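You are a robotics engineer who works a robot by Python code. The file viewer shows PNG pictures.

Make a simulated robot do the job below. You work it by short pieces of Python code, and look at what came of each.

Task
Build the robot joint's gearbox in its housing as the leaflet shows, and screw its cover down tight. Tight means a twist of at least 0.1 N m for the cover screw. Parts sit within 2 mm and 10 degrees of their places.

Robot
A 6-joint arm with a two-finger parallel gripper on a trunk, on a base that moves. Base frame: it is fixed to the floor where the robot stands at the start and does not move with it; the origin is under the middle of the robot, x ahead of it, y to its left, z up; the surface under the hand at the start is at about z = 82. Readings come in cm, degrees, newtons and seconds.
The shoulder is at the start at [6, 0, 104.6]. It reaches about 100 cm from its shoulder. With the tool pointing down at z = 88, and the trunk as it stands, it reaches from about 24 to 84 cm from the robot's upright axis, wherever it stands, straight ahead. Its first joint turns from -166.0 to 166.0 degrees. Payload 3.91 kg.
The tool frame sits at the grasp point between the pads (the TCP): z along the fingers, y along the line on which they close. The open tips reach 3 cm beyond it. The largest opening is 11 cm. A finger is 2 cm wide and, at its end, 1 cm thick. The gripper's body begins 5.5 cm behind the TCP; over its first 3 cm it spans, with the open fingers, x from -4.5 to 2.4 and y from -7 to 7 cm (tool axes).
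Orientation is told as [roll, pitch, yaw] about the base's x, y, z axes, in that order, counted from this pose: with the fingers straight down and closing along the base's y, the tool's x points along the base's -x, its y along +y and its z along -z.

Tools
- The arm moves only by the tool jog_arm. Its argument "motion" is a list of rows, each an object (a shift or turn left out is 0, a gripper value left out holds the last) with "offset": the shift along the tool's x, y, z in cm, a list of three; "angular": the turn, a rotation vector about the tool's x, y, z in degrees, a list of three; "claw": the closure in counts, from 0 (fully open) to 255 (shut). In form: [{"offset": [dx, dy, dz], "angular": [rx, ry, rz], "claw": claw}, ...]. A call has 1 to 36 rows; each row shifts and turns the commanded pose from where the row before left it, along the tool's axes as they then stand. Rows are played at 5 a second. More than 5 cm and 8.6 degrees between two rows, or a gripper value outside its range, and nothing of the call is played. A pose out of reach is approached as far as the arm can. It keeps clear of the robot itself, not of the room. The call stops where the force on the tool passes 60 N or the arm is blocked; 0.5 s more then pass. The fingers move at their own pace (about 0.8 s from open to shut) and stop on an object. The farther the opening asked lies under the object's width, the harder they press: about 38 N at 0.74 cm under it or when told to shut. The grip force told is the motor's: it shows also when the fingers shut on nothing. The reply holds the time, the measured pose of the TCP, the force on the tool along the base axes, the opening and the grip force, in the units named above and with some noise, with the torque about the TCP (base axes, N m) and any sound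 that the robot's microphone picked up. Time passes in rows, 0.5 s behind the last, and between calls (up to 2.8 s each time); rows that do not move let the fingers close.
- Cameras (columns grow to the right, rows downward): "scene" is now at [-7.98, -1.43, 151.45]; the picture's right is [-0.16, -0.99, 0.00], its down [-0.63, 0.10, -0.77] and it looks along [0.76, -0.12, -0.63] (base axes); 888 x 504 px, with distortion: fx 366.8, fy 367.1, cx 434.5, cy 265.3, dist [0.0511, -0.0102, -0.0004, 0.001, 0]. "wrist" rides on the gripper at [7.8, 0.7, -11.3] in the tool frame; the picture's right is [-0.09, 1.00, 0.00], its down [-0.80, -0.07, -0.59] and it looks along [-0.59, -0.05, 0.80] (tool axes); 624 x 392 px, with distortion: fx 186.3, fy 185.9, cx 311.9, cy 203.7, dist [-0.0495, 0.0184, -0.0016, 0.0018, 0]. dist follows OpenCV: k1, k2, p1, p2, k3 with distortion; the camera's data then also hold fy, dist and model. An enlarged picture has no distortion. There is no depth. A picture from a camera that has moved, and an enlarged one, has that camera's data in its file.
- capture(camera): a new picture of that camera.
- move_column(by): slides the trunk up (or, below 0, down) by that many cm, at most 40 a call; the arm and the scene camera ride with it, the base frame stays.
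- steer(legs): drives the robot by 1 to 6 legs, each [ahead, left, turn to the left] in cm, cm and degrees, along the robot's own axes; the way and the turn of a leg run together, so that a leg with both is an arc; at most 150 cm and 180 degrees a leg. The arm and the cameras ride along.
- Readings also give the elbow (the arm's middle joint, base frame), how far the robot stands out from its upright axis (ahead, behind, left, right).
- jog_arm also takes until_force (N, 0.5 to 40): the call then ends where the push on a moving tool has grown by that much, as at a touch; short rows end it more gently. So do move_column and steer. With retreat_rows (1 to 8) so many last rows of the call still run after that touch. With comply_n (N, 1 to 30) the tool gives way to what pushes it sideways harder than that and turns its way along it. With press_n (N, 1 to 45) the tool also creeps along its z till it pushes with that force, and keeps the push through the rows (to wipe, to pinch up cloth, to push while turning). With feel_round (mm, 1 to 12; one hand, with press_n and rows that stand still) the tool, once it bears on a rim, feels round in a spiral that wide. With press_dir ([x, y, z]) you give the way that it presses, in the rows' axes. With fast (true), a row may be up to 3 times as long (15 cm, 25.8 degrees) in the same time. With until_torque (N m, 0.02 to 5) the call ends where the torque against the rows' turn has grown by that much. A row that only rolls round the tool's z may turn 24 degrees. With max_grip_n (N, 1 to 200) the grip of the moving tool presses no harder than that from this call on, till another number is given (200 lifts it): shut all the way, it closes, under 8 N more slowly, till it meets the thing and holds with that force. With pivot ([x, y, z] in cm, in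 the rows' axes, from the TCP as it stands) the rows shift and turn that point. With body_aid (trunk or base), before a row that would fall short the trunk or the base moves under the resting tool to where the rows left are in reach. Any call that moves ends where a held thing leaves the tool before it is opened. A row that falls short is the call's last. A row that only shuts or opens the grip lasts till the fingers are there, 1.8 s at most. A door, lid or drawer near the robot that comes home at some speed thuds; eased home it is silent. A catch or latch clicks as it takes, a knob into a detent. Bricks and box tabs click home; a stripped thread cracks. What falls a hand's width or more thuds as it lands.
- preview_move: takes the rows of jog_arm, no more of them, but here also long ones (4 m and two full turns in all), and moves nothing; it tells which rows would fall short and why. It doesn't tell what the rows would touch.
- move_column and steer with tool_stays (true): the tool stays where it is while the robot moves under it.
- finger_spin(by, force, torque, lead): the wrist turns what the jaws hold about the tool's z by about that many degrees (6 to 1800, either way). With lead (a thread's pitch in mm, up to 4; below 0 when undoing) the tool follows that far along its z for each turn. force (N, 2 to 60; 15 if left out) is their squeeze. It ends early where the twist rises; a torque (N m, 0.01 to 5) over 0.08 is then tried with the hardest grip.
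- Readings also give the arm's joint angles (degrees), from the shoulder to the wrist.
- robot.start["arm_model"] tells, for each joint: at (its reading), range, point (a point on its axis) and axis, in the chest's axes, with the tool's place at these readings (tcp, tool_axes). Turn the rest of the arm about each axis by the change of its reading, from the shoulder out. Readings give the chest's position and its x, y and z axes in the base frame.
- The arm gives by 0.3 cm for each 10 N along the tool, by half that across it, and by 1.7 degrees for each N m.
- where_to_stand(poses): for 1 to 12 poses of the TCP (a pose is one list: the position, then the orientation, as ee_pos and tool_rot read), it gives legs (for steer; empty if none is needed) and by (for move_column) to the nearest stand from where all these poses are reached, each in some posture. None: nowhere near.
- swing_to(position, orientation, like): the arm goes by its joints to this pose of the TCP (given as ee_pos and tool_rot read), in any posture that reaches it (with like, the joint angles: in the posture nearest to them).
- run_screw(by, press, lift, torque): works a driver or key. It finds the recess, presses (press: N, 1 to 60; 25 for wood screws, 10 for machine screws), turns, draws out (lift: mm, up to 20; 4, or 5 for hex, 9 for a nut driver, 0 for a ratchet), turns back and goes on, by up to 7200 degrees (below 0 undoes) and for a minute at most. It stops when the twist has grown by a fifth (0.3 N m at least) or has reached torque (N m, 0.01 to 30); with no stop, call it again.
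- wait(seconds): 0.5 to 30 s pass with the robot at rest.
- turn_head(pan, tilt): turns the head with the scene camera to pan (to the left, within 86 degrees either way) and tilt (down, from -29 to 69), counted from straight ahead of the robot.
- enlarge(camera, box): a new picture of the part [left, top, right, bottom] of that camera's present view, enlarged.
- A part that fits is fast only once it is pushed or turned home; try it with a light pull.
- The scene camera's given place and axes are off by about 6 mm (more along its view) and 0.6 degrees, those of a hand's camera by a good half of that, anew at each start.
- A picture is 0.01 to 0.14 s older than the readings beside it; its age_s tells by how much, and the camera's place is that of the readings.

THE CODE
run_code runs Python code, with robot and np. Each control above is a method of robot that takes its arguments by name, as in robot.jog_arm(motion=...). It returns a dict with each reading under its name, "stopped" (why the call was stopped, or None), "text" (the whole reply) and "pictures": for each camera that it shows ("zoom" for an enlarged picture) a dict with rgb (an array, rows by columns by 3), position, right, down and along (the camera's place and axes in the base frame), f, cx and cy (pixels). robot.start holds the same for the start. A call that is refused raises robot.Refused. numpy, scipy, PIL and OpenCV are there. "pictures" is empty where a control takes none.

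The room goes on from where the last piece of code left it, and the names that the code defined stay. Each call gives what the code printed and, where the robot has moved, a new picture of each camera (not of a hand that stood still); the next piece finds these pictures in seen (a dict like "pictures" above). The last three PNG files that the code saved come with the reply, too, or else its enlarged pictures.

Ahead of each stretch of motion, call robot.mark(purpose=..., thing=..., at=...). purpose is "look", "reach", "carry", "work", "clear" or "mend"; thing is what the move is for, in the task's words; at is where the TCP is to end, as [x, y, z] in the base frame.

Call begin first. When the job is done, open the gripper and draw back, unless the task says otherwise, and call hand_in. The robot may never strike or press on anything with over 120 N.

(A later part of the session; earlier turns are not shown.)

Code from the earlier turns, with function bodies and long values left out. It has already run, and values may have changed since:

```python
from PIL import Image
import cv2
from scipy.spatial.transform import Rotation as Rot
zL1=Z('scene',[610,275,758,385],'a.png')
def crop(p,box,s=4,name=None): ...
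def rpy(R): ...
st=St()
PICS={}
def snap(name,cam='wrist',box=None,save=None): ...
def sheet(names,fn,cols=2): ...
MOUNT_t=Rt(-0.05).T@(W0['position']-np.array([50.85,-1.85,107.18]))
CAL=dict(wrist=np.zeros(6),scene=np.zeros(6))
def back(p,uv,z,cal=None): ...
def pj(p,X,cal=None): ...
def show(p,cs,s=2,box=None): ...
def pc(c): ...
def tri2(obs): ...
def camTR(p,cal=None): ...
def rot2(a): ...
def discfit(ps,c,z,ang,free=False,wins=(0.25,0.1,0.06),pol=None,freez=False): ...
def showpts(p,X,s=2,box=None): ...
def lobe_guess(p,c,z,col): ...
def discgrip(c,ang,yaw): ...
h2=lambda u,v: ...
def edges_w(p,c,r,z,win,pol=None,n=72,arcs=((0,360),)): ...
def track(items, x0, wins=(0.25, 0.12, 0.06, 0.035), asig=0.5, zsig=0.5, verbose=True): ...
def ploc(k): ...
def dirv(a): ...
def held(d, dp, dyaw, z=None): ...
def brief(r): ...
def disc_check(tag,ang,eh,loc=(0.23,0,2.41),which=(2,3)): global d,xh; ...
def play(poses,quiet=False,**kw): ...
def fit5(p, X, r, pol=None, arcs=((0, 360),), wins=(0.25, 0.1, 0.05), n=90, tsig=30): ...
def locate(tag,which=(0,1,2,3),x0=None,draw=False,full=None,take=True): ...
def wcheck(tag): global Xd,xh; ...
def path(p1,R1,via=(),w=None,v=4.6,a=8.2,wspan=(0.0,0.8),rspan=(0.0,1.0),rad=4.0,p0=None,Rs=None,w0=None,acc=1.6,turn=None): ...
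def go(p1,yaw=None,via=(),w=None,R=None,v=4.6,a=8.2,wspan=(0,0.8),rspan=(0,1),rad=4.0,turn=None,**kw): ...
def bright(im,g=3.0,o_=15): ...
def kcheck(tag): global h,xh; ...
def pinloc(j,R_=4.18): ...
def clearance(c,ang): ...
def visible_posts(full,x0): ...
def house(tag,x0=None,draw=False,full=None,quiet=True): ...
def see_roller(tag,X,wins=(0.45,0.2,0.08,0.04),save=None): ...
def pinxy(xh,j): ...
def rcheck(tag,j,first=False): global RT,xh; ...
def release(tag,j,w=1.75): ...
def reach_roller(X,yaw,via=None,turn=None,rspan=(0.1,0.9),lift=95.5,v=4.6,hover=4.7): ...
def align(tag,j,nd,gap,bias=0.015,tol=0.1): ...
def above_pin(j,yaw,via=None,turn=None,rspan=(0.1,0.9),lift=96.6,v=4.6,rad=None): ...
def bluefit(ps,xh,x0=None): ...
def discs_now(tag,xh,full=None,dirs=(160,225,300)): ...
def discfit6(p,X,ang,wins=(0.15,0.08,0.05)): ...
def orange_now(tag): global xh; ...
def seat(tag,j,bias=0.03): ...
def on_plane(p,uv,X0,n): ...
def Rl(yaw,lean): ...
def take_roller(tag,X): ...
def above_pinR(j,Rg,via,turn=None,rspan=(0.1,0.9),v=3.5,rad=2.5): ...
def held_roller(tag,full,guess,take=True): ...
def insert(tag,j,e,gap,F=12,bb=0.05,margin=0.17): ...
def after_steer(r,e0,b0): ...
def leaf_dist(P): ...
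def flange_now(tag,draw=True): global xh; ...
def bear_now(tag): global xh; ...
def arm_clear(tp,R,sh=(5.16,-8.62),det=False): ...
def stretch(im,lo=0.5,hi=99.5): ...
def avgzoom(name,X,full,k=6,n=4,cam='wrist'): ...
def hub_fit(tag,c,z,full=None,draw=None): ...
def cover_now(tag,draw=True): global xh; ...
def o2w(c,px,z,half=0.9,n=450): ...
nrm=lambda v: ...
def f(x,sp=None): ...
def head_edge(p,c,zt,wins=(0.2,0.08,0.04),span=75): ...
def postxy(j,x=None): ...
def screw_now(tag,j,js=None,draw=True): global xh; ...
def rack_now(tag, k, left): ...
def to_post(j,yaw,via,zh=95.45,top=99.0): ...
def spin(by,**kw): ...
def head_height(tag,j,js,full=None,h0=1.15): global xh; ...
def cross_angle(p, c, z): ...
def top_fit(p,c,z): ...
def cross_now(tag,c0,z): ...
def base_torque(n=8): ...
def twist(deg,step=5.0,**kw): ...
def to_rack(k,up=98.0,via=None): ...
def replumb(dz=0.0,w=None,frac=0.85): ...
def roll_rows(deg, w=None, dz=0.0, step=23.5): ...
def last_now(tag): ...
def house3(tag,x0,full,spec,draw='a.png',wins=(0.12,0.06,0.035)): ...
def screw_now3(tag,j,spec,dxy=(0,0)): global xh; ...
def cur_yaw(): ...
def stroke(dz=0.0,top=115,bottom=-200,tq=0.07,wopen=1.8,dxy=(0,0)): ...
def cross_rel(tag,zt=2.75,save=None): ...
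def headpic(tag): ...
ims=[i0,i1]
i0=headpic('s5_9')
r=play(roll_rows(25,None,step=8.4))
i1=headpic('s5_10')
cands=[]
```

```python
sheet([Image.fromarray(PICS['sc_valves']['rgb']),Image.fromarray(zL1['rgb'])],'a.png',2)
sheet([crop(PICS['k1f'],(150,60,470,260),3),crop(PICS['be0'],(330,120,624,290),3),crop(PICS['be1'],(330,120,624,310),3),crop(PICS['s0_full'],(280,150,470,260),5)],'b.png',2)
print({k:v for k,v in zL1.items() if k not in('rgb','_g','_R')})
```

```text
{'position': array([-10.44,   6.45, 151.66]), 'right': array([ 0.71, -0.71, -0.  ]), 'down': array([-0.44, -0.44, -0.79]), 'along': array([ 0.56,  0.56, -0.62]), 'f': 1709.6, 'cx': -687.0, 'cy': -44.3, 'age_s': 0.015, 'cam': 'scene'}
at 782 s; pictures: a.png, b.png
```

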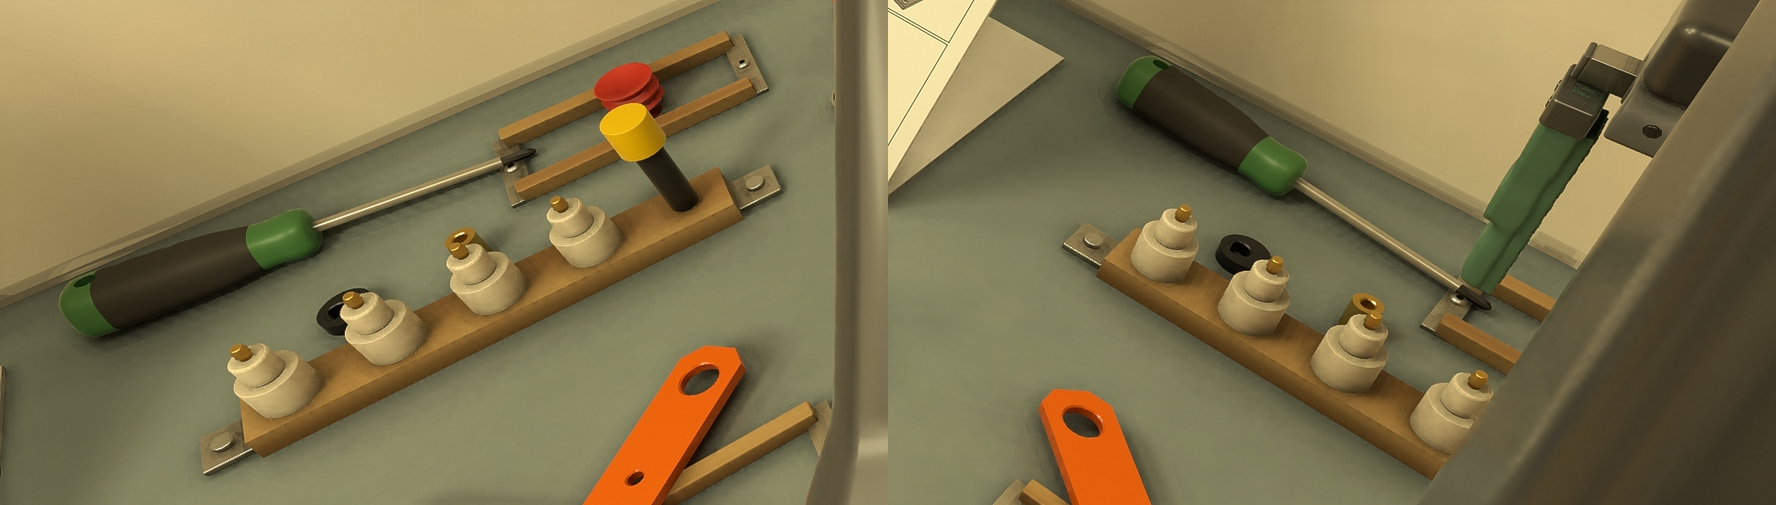

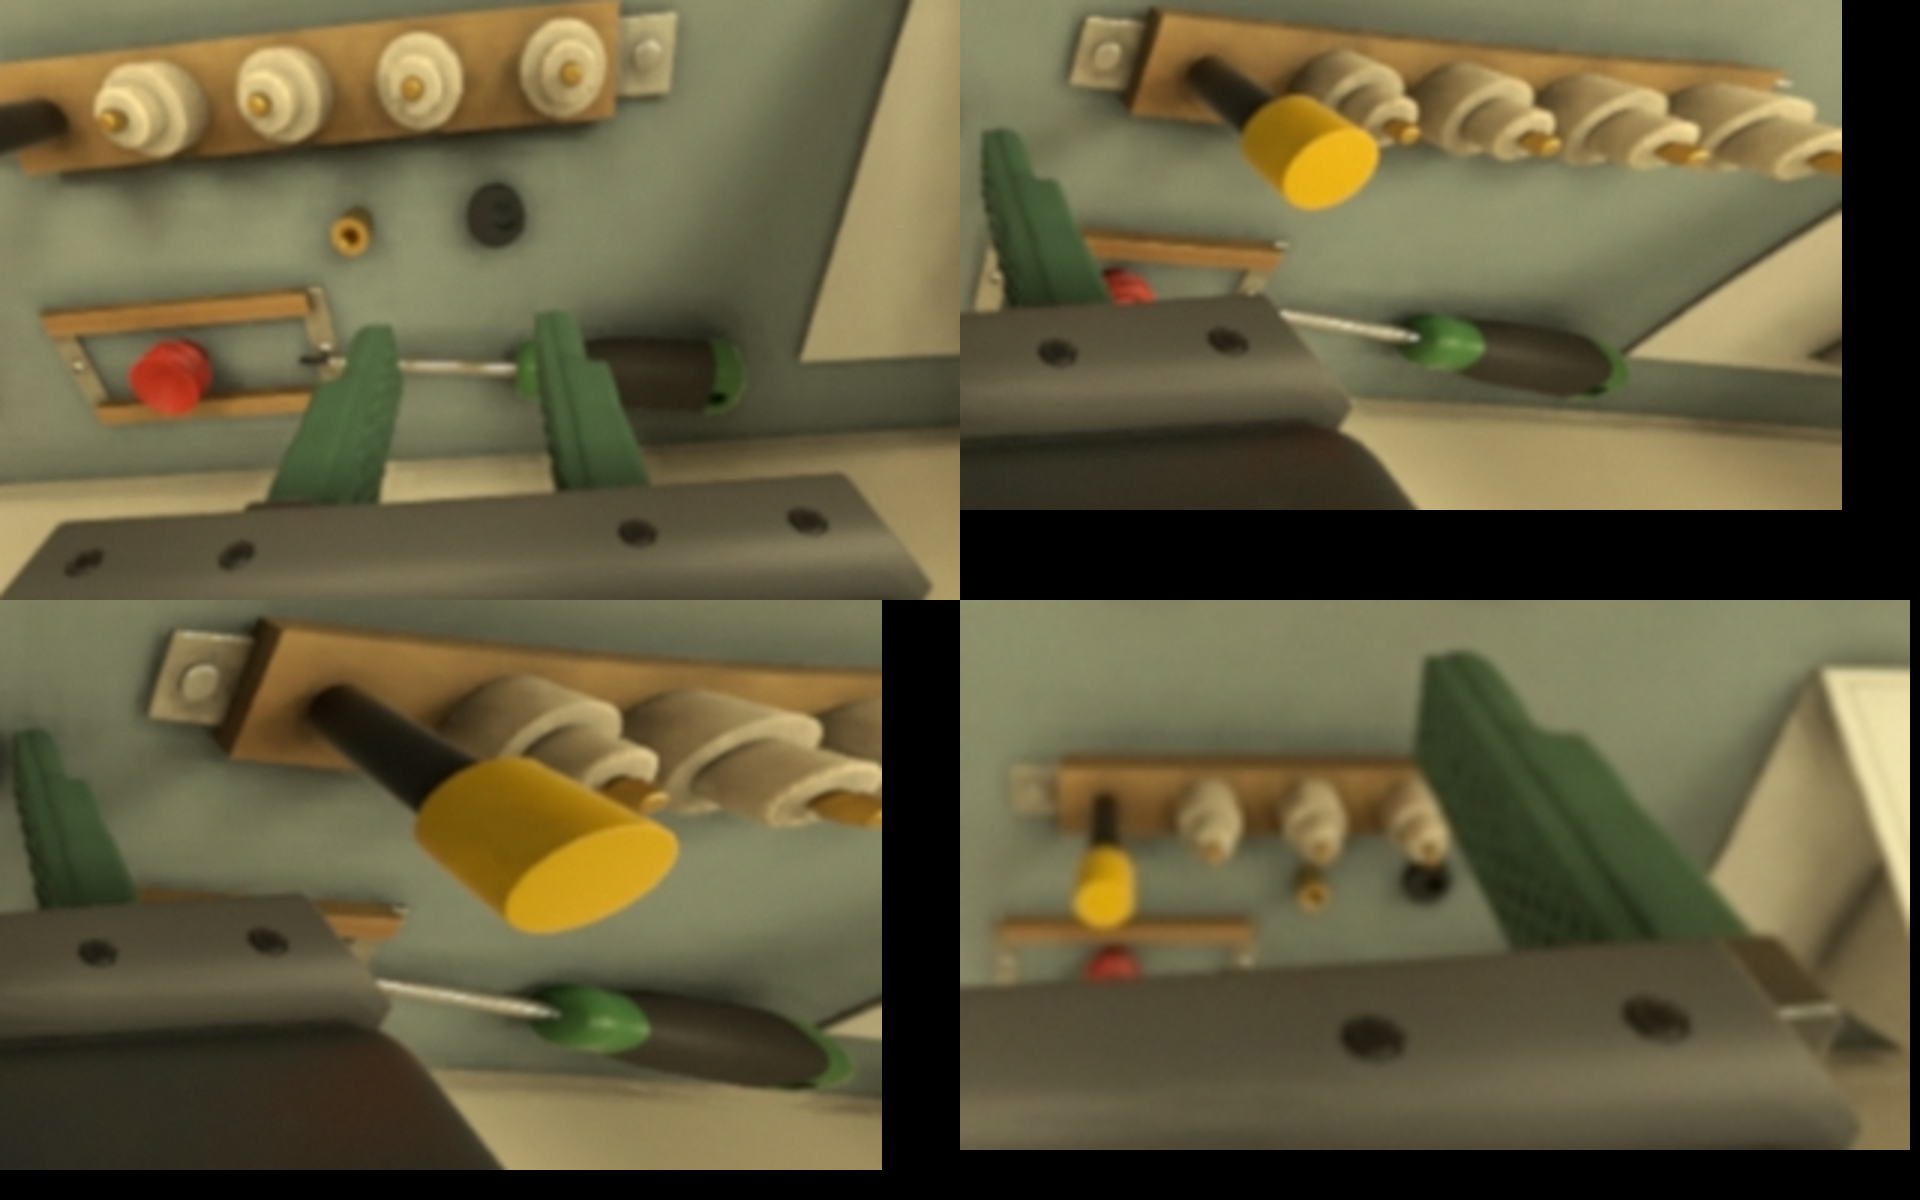

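```python
sv=PICS['sc_valves']; k1=PICS['k1f']; b0=PICS['be0']
K=lambda u,v:(150+u/3-0.33,60+v/3-0.33); Bz=lambda u,v:(330+(u-960)/3-0.33,120+v/3-0.33)
tip,res=tri2([(sv,537,152),(k1,*K(300,360)),(zL1,1491-888,308)]); print('tip',tip,res)
fr,res=tri2([(sv,318,224),(k1,*K(517,370)),(zL1,1299-888,184),(b0,*Bz(1418,337))]); print('handle front',fr,res)
bt,res=tri2([(sv,66,316),(k1,*K(745,376)),(zL1,1125-888,70)]); print('butt',bt,res)
print('length',np.linalg.norm(bt-tip),'shaft',np.linalg.norm(fr-tip),'dir',(tip-bt)/np.linalg.norm(bt-tip))
print('wall',back(k1,np.array([K(0,487),K(250,478),K(700,440),K(950,428)]),82.1))
print('wall sv',back(sv,np.array([[20,301],[400,139],[700,10]]),82.0))
print('leaflet foot corner',back(k1,np.array([K(802,360),K(910,0)]),82.2))
for nm,a,b in [('valve1',(239,350),(572,73)),('valve2',(352,298),(412,88)),('valve3',(458,249),(258,103)),('valve4',(558,202),(110,120))]:
    print(nm,tri2([(sv,*a),(k1,*K(*b))]))
print('thumb',tri2([(sv,623,121),(b0,*Bz(1326,170))]),'cup',tri2([(sv,622,82),(k1,*K(167,382))]))
# handle width
for u in (530,600,660,710): pass
print('handle dia',np.linalg.norm(np.diff(back(k1,np.array([K(690,338),K(690,411)]),83.6),axis=0)))
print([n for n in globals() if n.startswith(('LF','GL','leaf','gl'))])
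```

```text
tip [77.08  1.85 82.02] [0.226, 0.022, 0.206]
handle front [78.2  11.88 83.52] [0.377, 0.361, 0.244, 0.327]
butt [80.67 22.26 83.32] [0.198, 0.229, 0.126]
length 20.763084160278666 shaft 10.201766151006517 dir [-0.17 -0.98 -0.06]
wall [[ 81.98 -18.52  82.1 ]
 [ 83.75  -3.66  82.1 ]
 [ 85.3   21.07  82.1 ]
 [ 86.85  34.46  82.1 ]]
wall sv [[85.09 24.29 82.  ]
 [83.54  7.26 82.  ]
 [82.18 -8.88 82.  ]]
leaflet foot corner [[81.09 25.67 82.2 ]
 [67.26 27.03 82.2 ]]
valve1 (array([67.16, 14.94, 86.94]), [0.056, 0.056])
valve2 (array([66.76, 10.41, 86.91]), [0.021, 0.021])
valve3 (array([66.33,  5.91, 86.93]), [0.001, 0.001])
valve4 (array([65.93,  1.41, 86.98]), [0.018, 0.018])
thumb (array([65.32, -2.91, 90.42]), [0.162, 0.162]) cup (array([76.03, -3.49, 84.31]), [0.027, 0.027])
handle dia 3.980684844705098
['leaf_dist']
at 782 s; pictures: none, as the robot has not moved
```

```python
am=robot.start['arm_model']
import pprint; pprint.pprint(am)
print({k:v for k,v in st.r.items() if k not in('text','pictures')})
```

```text
{'at': [-5.99, 23.94, 0.0, 88.24, 0.0, 67.82, 5.98],
 'axis': [[0.0009, 0.0001, -1.0],
          [-0.1043, 0.9945, 0.0],
          [0.0, 0.0, 0.0],
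          [-0.1043, 0.9945, 0.0],
          [0.9213, 0.0966, -0.3767],
          [-0.1043, 0.9945, -0.0001],
          [0.0009, 0.0, -1.0]],
 'point': [[5.93, 0.0, -17.98],
           [5.91, -0.01, 0.02],
           [11.11, 0.54, 11.81],
           [18.68, 1.34, 41.36],
           [27.42, 2.25, 32.39],
           [50.65, -1.86, 23.17],
           [50.66, -1.86, 16.17]],
 'range': [[-164.0, 164.0],
           [-84.0, 118.0],
           [0.0, 0.0],
           [2.0, 152.0],
           [-164.0, 164.0],
           [-115.0, 115.0],
           [-172.0, 172.0]],
 'slides': [False, False, False, False, False, False, False],
 'tcp': [50.67, -1.86, 2.67],
 'tool_axes': [[-1.0, -0.0001, -0.0009],
               [-0.0001, 1.0, 0.0],
               [0.0009, 0.0, -1.0]]}
{'stopped': None, 'time_s': 782.4, 'ee_pos': [42.38, -51.96, 94.11], 'tool_rot': [-0.3, -0.4, 156.8], 'ft_force': [0.3, 3.3, 0.7], 'torque': [0.03, 0.04, 0.05], 'width': 0.94, 'gripper_force': 37.8, 'joint angles': [42.7, 47.3, 0.0, 73.5, 0.1, 59.6, 160.5], 'elbow': [25.9, -27.95, 137.33], "joints allow a turn about the tool's z of": [10.0, -330.0], 'trunk travel left (down, up)': [-46.1, 7.9], 'robot x, y, heading': [-0.84, -8.58, -0.2], 'stands out': [53.4, 28.0, 28.0, 49.3], 'chest position': [-0.58, -9.04, 104.57], 'chest axes': [[1.0, 0.0, -0.0008], [0.0, 1.0, 0.0012], [0.0008, -0.0012, 1.0]], 'head pan, tilt': [-45.0, 41.9]}
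at 782 s; pictures: none, as the robot has not moved
```

```python
import inspect
ks=list(PICS.keys())
print(ks[:140])
from PIL import Image
for n in ['lf_full','sc_valves','sc_drv']:
    Image.fromarray(PICS[n]['rgb']).save(f'/tmp/{n}.png'); print(n,PICS[n]['rgb'].shape)
```

```text
['s0_full', '_full', 's0_cam', 's0_blue', 's0_or', 's0_plate', 's0_cross', 's1_full', 's1_cam', 's1_tips', 's1_blue', 's1_or', 's1_wash', 's1_cross', 's1_house', 's1_tipL', 's1_tipR', 's2_cam', 's2_blue', 's2_or', 's2_now', 'h1_house', 'h1_shaft', 'h1_p1', 'h1_p2', 'h1_p3', 'h1_r4', 'h1_r6', 'h1_r5', 'h1_wash', 'h1_sc', 'h2_P1', 'h2_P2', 'h2_P0', 'h2_shaft', 'h2b_P1', 'h2b_P2', 'h2_cam', 'h3_P1', 'h3_P2', 'h3_cam', 'h4_P1', 'h4_P2', 'h4_cam', 'h5_cam', 'b1', 'b2', 'b3_P2', 'b3_P3', 'b3_P1', 'b3_P0', 'b3', 'b4_P2', 'b4_P3', 'b4', 'b4c', 'b5_P2', 'b5_P3', 'b5', 'b5c', 'b6_P2', 'b6_P3', 'b6', 'b6c', 'b7_P2', 'b7_P3', 'b7', 'b7c', 'b8_P2', 'b8_P3', 'b8', 'b8c', 'w1', 'w2', 'w2s', 'w3', 'w4_P2', 'w4_P3', 'w4_P0', 'w4', 'w4s', 'w5_P2', 'w5_P3', 'w5', 'w6_P2', 'w6_P3', 'w6', 'w7_P2', 'w7_P3', 'w7', 'sc_full', 'sc_valves', 'w8', 'k1', 'k1b', 'k1f', 'k1r', 'k1s', 'k2', 'k3_P0', 'k3_P1', 'k3_P3', 'k3', 'k4_P0', 'k4_P1', 'k4_P3', 'k4', 'k5_P0', 'k5_P1', 'k5_P3', 'k5', 'k6_P0', 'k6_P1', 'k6_P3', 'k6', 'k6_screws', 'k6_r4', 'o1', 'o2', 'o3_P0', 'o3_P1', 'o3_P2', 'o3_P3', 'o3', 'o3c', 'o4_P0', 'o4_P1', 'o4', 'o4c', 'o5_P0', 'o5_P1', 'o5', 'o5c', 'o6_P0', 'o6_P1', 'o6', 'o6c', 'o6_pin2', 'o6_pin3', 'o6_pin4']
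lf_full (392, 624, 3)
sc_valves (505, 888, 3)
sc_drv (505, 888, 3)
at 782 s; pictures: lf_full.png, sc_valves.png, sc_drv.png
```

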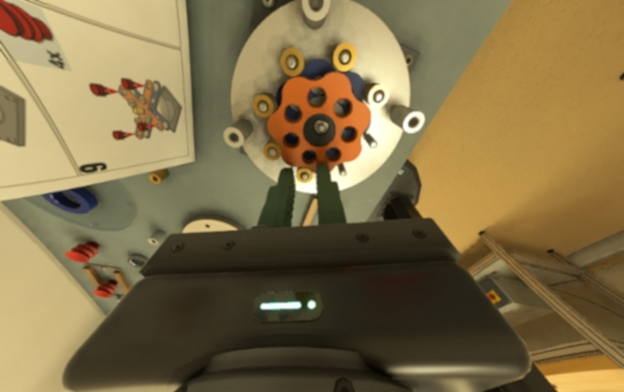

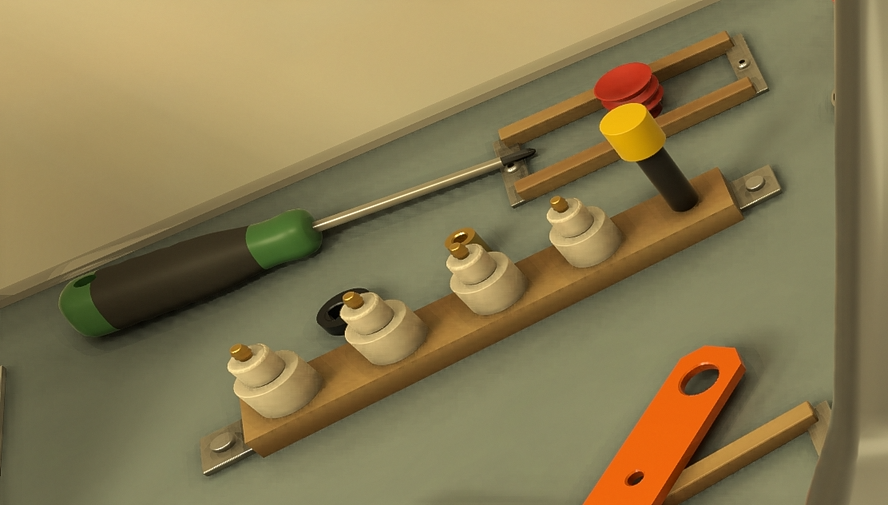

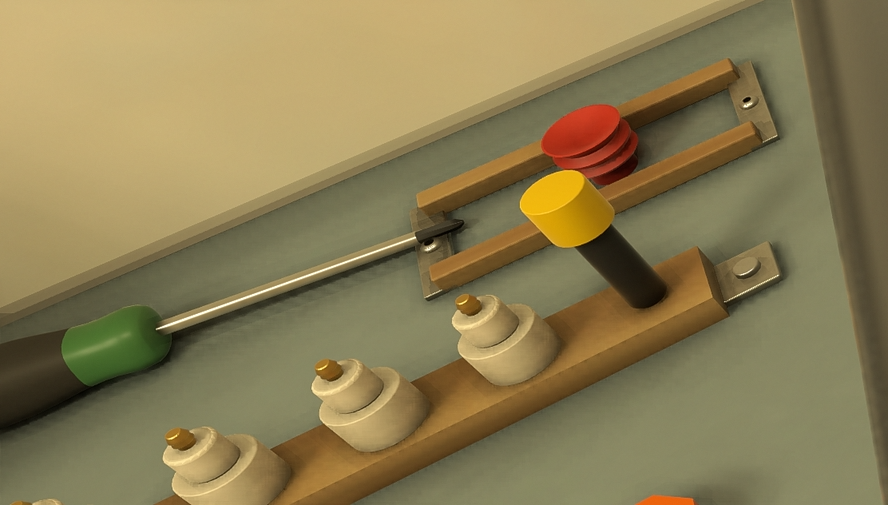

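```python
import os,glob
print(os.getcwd())
fs=sorted(glob.glob('/tmp/*.png')+glob.glob('*.png'),key=os.path.getmtime)
print(len(fs)); print(fs[:60])
Image.fromarray(robot.start['pictures']['scene']['rgb']).save('/tmp/start_scene.png')
Image.fromarray(PICS['sc_full']['rgb']).save('/tmp/sc_full_.png')
```

```text
/workdir/runs/start0
6
['c.png', 'a.png', 'b.png', '/tmp/lf_full.png', '/tmp/sc_valves.png', '/tmp/sc_drv.png']
at 782 s; pictures: start_scene.png, sc_full_.png
```

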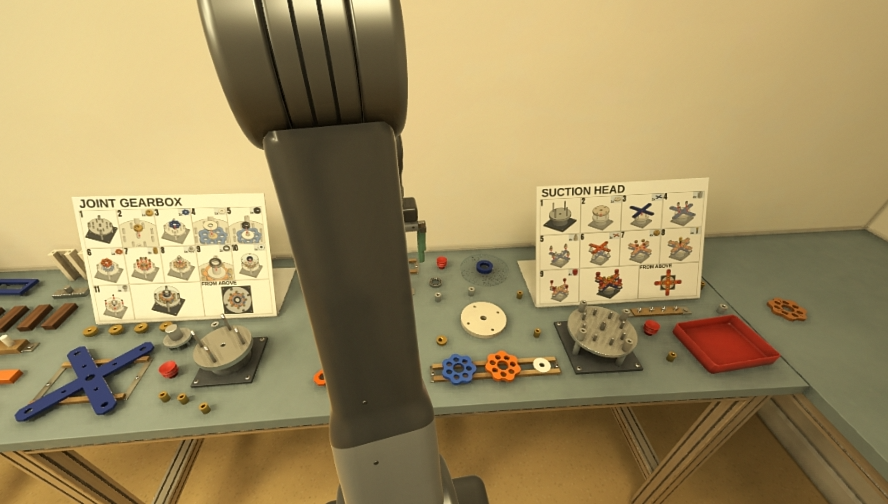

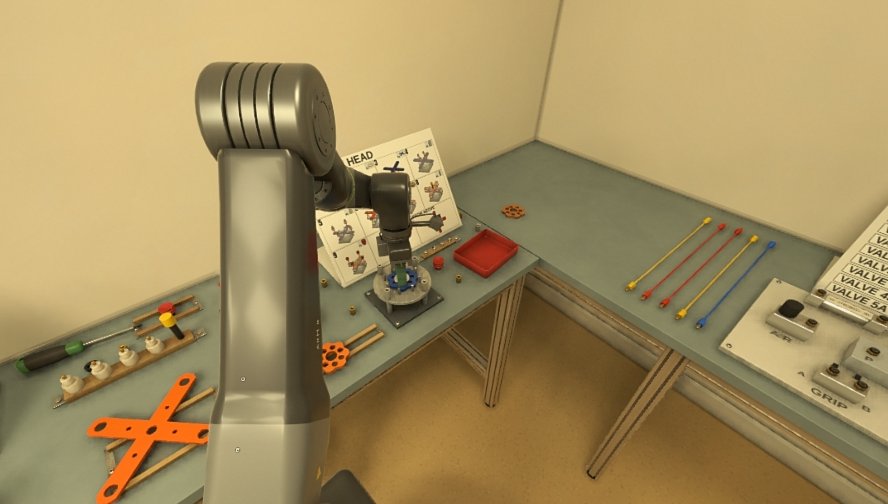

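```python
robot.mark(purpose='look',thing='screwdriver',at=[42.3,-52.0,94.2])
r=robot.turn_head(pan=-2,tilt=39); st.r=r
print(r['text'])
pf=snap('d0','scene')
print(pf['position'],pf['along'])
```

```text
time_s: 783.9
ee_pos: [42.37, -51.96, 94.11]
tool_rot: [-0.2, -0.4, 156.7]
ft_force: [0.5, 2.9, -0.1]
torque: [0.17, -0.07, 0.01]
width: 0.94
gripper_force: 38.4
joint angles: [42.7, 47.2, 0.0, 73.6, 0.2, 59.5, 160.4]
elbow: [26.25, -27.84, 137.57]
trunk travel left (down, up): [-46.1, 7.9]
robot x, y, heading: [-0.83, -8.59, -0.2]
stands out: [53.4, 28.0, 28.0, 49.3]
chest position: [-0.56, -9.04, 104.57]
chest axes: [[1.0, 0.0001, -0.001], [-0.0001, 1.0, 0.0012], [0.001, -0.0012, 1.0]]
head pan, tilt: [-2.1, 38.9]
[ -8.54  -9.3  151.52] [ 0.78 -0.03 -0.63]
at 784 s; pictures: scene, wrist
```

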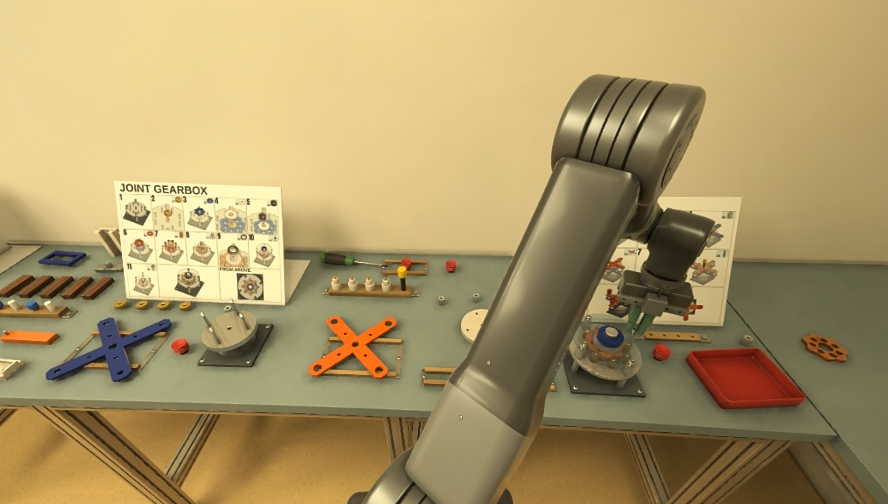

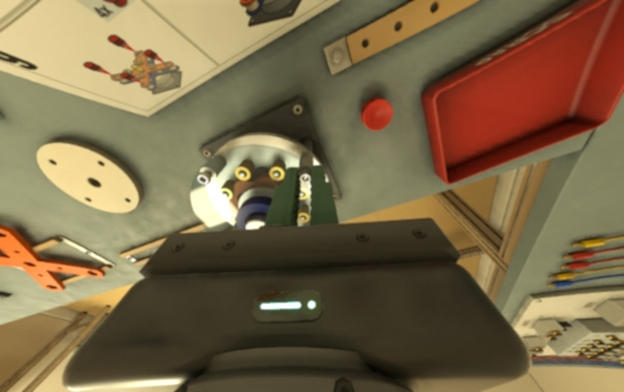

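```python
snap('lf11','scene',[118,255,226,316],'a.png')
snap('drv0','scene',[300,232,448,316],'b.png')
snap('lfR','scene',[200,170,460,318],'c.png')
```

```text
at 784 s; pictures: a.png, b.png, c.png
```

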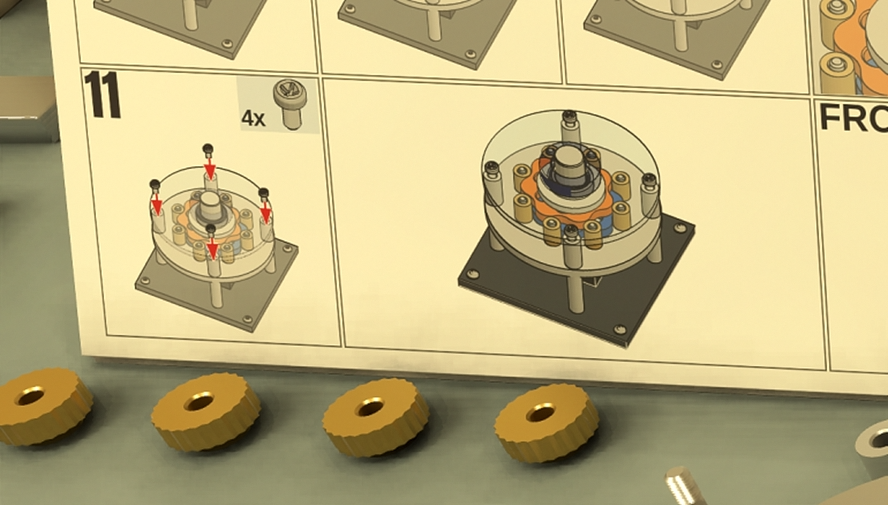

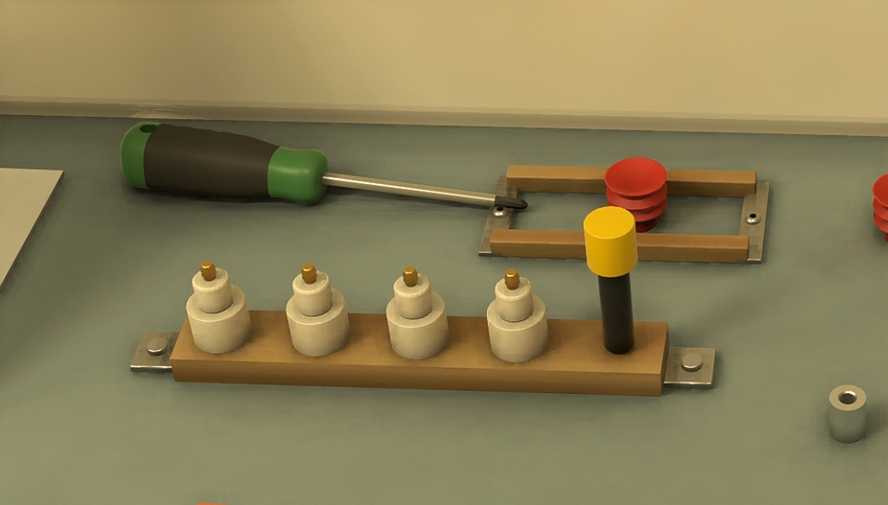

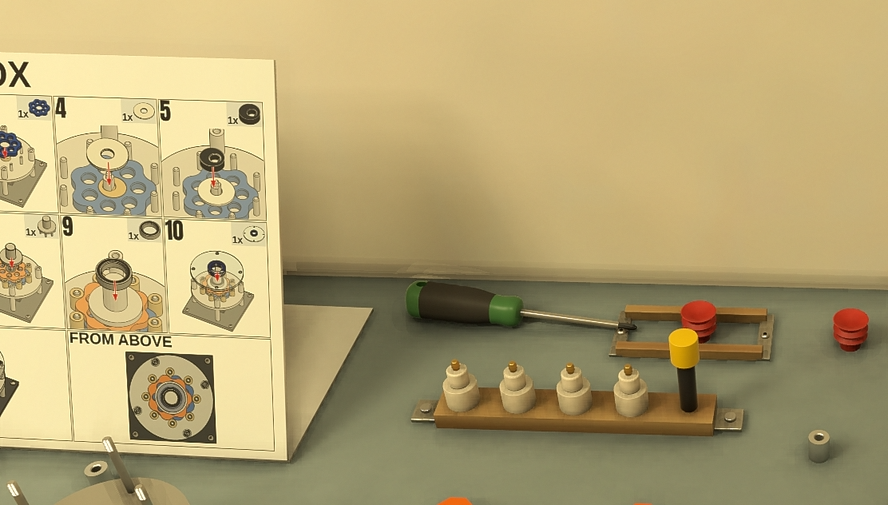

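```python
am=robot.start['arm_model']
from scipy.optimize import least_squares
AT=np.array(am['at']); AP=np.array(am['point']); AX=np.array(am['axis'],float); RNG=np.array(am['range'])
for i in range(7):
    n=np.linalg.norm(AX[i]); 
    if n>0: AX[i]/=n
TCP0=np.array(am['tcp']); TR0=np.array(am['tool_axes']).T
U,_,Vt=np.linalg.svd(TR0); TR0=U@Vt
def chest():
    return np.array(st.r['chest position']),np.array(st.r['chest axes']).T
def fk_all(q,ch=None):
    cp,cR=ch or chest()
    T=[]; R=cR.copy(); t=cp.copy()
    for i in range(7):
        if i!=2:
            Q=Rot.from_rotvec(AX[i]*np.radians(q[i]-AT[i])).as_matrix()
            t=t+R@(AP[i]-Q@AP[i]); R=R@Q
        T.append((R.copy(),t.copy()))
    return T
def fk(q,ch=None):
    R,t=fk_all(q,ch)[-1]; return R@TCP0+t,R@TR0
def ik(p,R,q0,ch=None):
    idx=[0,1,3,4,5,6]
    def f(x):
        q=np.zeros(7); q[idx]=x; pp,RR=fk(q,ch)
        return np.r_[pp-p,20*Rot.from_matrix(R.T@RR).as_rotvec()]
    s=least_squares(f,np.array(q0,float)[idx]); q=np.zeros(7); q[idx]=s.x
    return q,np.linalg.norm(s.fun)
qn=np.array(st.r['joint angles']); p_,R_=fk(qn); print(p_,rpy(R_))
# link geometry in start-chest coords
l6=AX[5]; a5=AX[4]
W0=AP[5]; F0=AP[4]+a5*((W0-AP[4])@a5)
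print('wrist',W0,'forearm end',F0,'off',(F0-W0)@l6,'elbow',AP[3],(AP[3]-AP[1]),np.linalg.norm(AP[3]-AP[1]),np.linalg.norm(F0-AP[3]))
def cyl(a,b,r,n=16,m=3):
    d=(b-a)/np.linalg.norm(b-a); e1=np.cross(d,[0.3,0.5,0.81]); e1/=np.linalg.norm(e1); e2=np.cross(d,e1)
    an=np.linspace(0,2*np.pi,n,endpoint=False)
    return np.concatenate([a+(b-a)*s+r*(np.cos(an)[:,None]*e1+np.sin(an)[:,None]*e2) for s in np.linspace(0,1,m)])
LK={'j6':(4,cyl(W0+l6*4,W0+l6*11,4.7)),'j7':(5,np.r_[cyl(W0-l6*4.7,W0+l6*4,4.7),cyl(W0,W0+[0,0,-8],4.3)]),'fore':(4,cyl(AP[4],F0,4.5,m=7))}
def linkpts(q,ch=None):
    T=fk_all(q,ch); return {k:v[1]@T[v[0]][0].T+T[v[0]][1] for k,v in LK.items()}
pz=snap('arm0','scene',[560,150,800,400])
im=pz['rgb'].copy()
for (k,P),c in zip(linkpts(qn).items(),[(255,0,0),(0,255,0),(0,0,255)]):
    for u,v in pj(pz,P): cv2.circle(im,(int(u),int(v)),2,c,-1)
Image.fromarray(im).save('a.png'); Image.fromarray(pz['rgb']).save('b.png'); print(im.shape, CAL, MOUNT_t)
```

```text
[ 42.42 -52.01  94.16] [ -0.32  -0.26 156.8 ]
wrist [50.65 -1.86 23.17] forearm end [49.97  4.61 23.17] off 6.51002080035143 elbow [18.68  1.34 41.36] [12.77  1.35 41.34] 43.288462666165444 36.34198651370187
(505, 888, 3) {'wrist': array([ 0.38, -0.01,  0.39, -0.28,  0.63, -0.15]), 'scene': array([-0.06,  0.27,  1.49, -0.05, -0.26,  0.17])} [  7.76   0.66 -11.35]
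at 784 s; pictures: a.png, b.png
```

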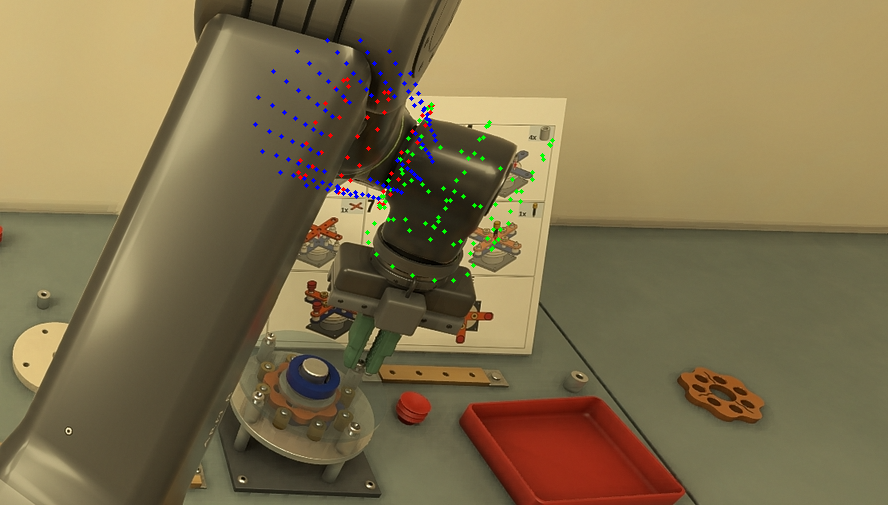

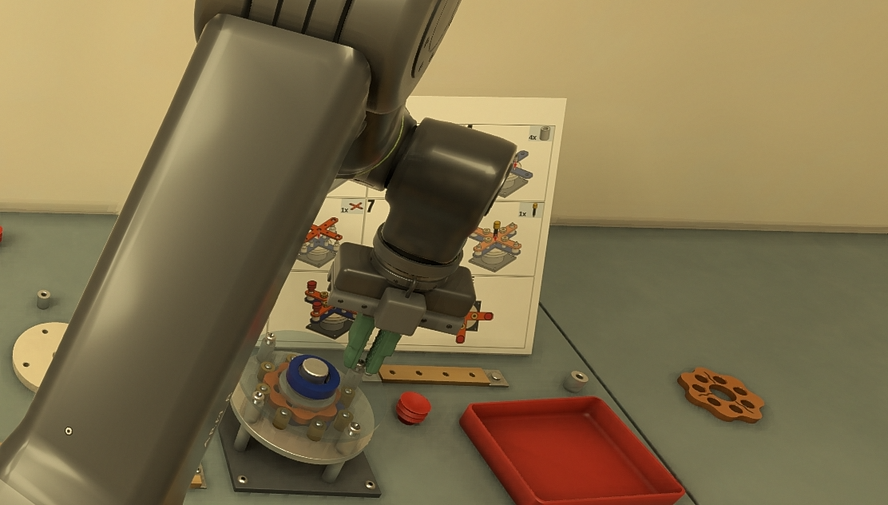

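```python
p=PICS['lfR']
print('bottom',back(p,(288,460),82.0),'top',back(p,(274,60),107.6),'foot',back(p,(373,309),82.2))
ps=robot.start['pictures']['scene']; ps['cam']='scene'
print('tri top',tri2([(p,274,60),(ps,262.5,193)]))
print('tri bottom',tri2([(p,288,460),(ps,277,317)]))
pd=avgzoom('drv1',[79,13,83.5],pf,k=6,n=6,cam='scene')
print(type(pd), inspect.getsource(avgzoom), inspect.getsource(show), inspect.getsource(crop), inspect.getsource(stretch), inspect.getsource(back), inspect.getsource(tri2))
```

```text
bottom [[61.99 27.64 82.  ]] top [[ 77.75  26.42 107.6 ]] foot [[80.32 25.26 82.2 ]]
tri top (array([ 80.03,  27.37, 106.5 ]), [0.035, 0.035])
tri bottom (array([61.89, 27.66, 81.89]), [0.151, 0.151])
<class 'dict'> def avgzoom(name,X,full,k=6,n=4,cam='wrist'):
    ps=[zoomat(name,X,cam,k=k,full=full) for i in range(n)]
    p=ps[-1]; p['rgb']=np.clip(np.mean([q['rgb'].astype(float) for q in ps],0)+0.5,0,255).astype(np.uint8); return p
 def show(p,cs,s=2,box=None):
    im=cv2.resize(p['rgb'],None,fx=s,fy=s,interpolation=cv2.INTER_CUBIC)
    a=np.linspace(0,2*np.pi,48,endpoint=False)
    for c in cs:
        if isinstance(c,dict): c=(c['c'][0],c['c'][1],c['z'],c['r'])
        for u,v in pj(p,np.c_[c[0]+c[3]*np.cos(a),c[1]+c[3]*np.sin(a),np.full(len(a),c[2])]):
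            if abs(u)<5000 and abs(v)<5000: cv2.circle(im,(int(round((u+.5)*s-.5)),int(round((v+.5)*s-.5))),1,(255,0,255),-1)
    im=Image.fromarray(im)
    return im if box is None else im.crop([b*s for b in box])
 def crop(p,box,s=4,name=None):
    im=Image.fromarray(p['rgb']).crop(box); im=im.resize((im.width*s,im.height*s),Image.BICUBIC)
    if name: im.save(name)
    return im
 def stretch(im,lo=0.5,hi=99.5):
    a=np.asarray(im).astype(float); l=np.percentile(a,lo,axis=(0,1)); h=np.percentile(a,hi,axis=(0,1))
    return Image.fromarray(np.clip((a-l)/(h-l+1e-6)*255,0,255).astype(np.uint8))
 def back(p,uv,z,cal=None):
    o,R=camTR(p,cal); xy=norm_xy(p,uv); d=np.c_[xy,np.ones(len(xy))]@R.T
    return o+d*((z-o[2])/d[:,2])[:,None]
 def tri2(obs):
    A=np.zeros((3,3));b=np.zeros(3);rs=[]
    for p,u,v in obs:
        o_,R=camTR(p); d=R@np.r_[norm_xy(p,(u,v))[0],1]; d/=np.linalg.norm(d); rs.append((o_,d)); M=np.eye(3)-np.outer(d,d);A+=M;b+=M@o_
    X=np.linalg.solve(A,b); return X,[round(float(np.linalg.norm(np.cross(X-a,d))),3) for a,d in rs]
at 784 s; pictures: 1495_zoom.png, 1496_zoom.png, 1497_zoom.png
```

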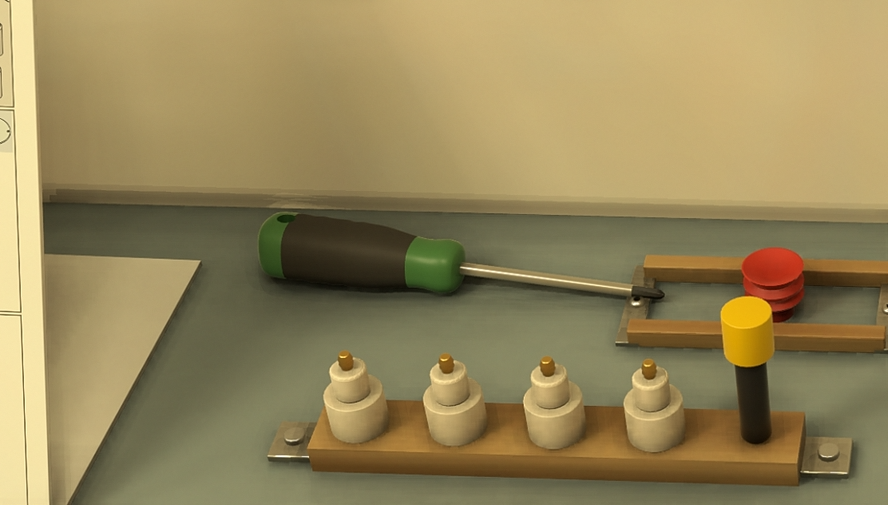

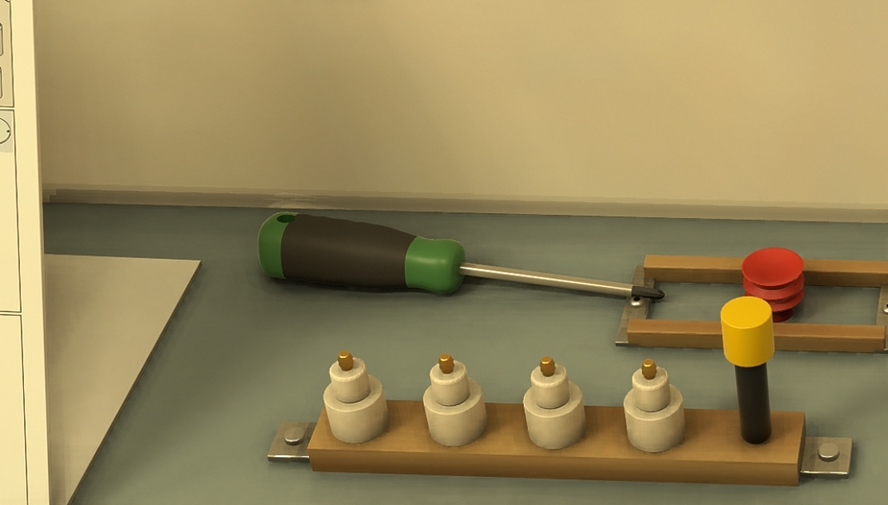

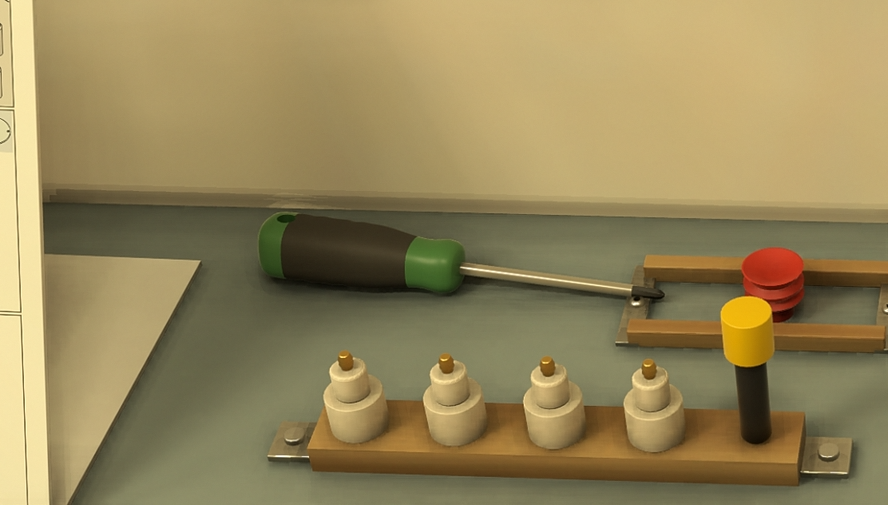

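```python
crop(pd,(245,180,485,316),4,'a.png'); crop(pd,(560,250,700,330),6,'b.png')
for uv in [(60,204),(300,209),(560,214),(860,222)]: print(back(pd,uv,82.0))
print('--')
for uv in [(60,185),(560,197),(860,203)]: print(back(pd,uv,83.0))
```

```text
[[85.84 33.83 82.  ]]
[[84.87 21.26 82.  ]]
[[83.87  7.76 82.  ]]
[[82.53 -7.69 82.  ]]
--
[[86.13 33.66 83.  ]]
[[83.98  7.65 83.  ]]
[[82.82 -7.72 83.  ]]
at 784 s; pictures: a.png, b.png
```

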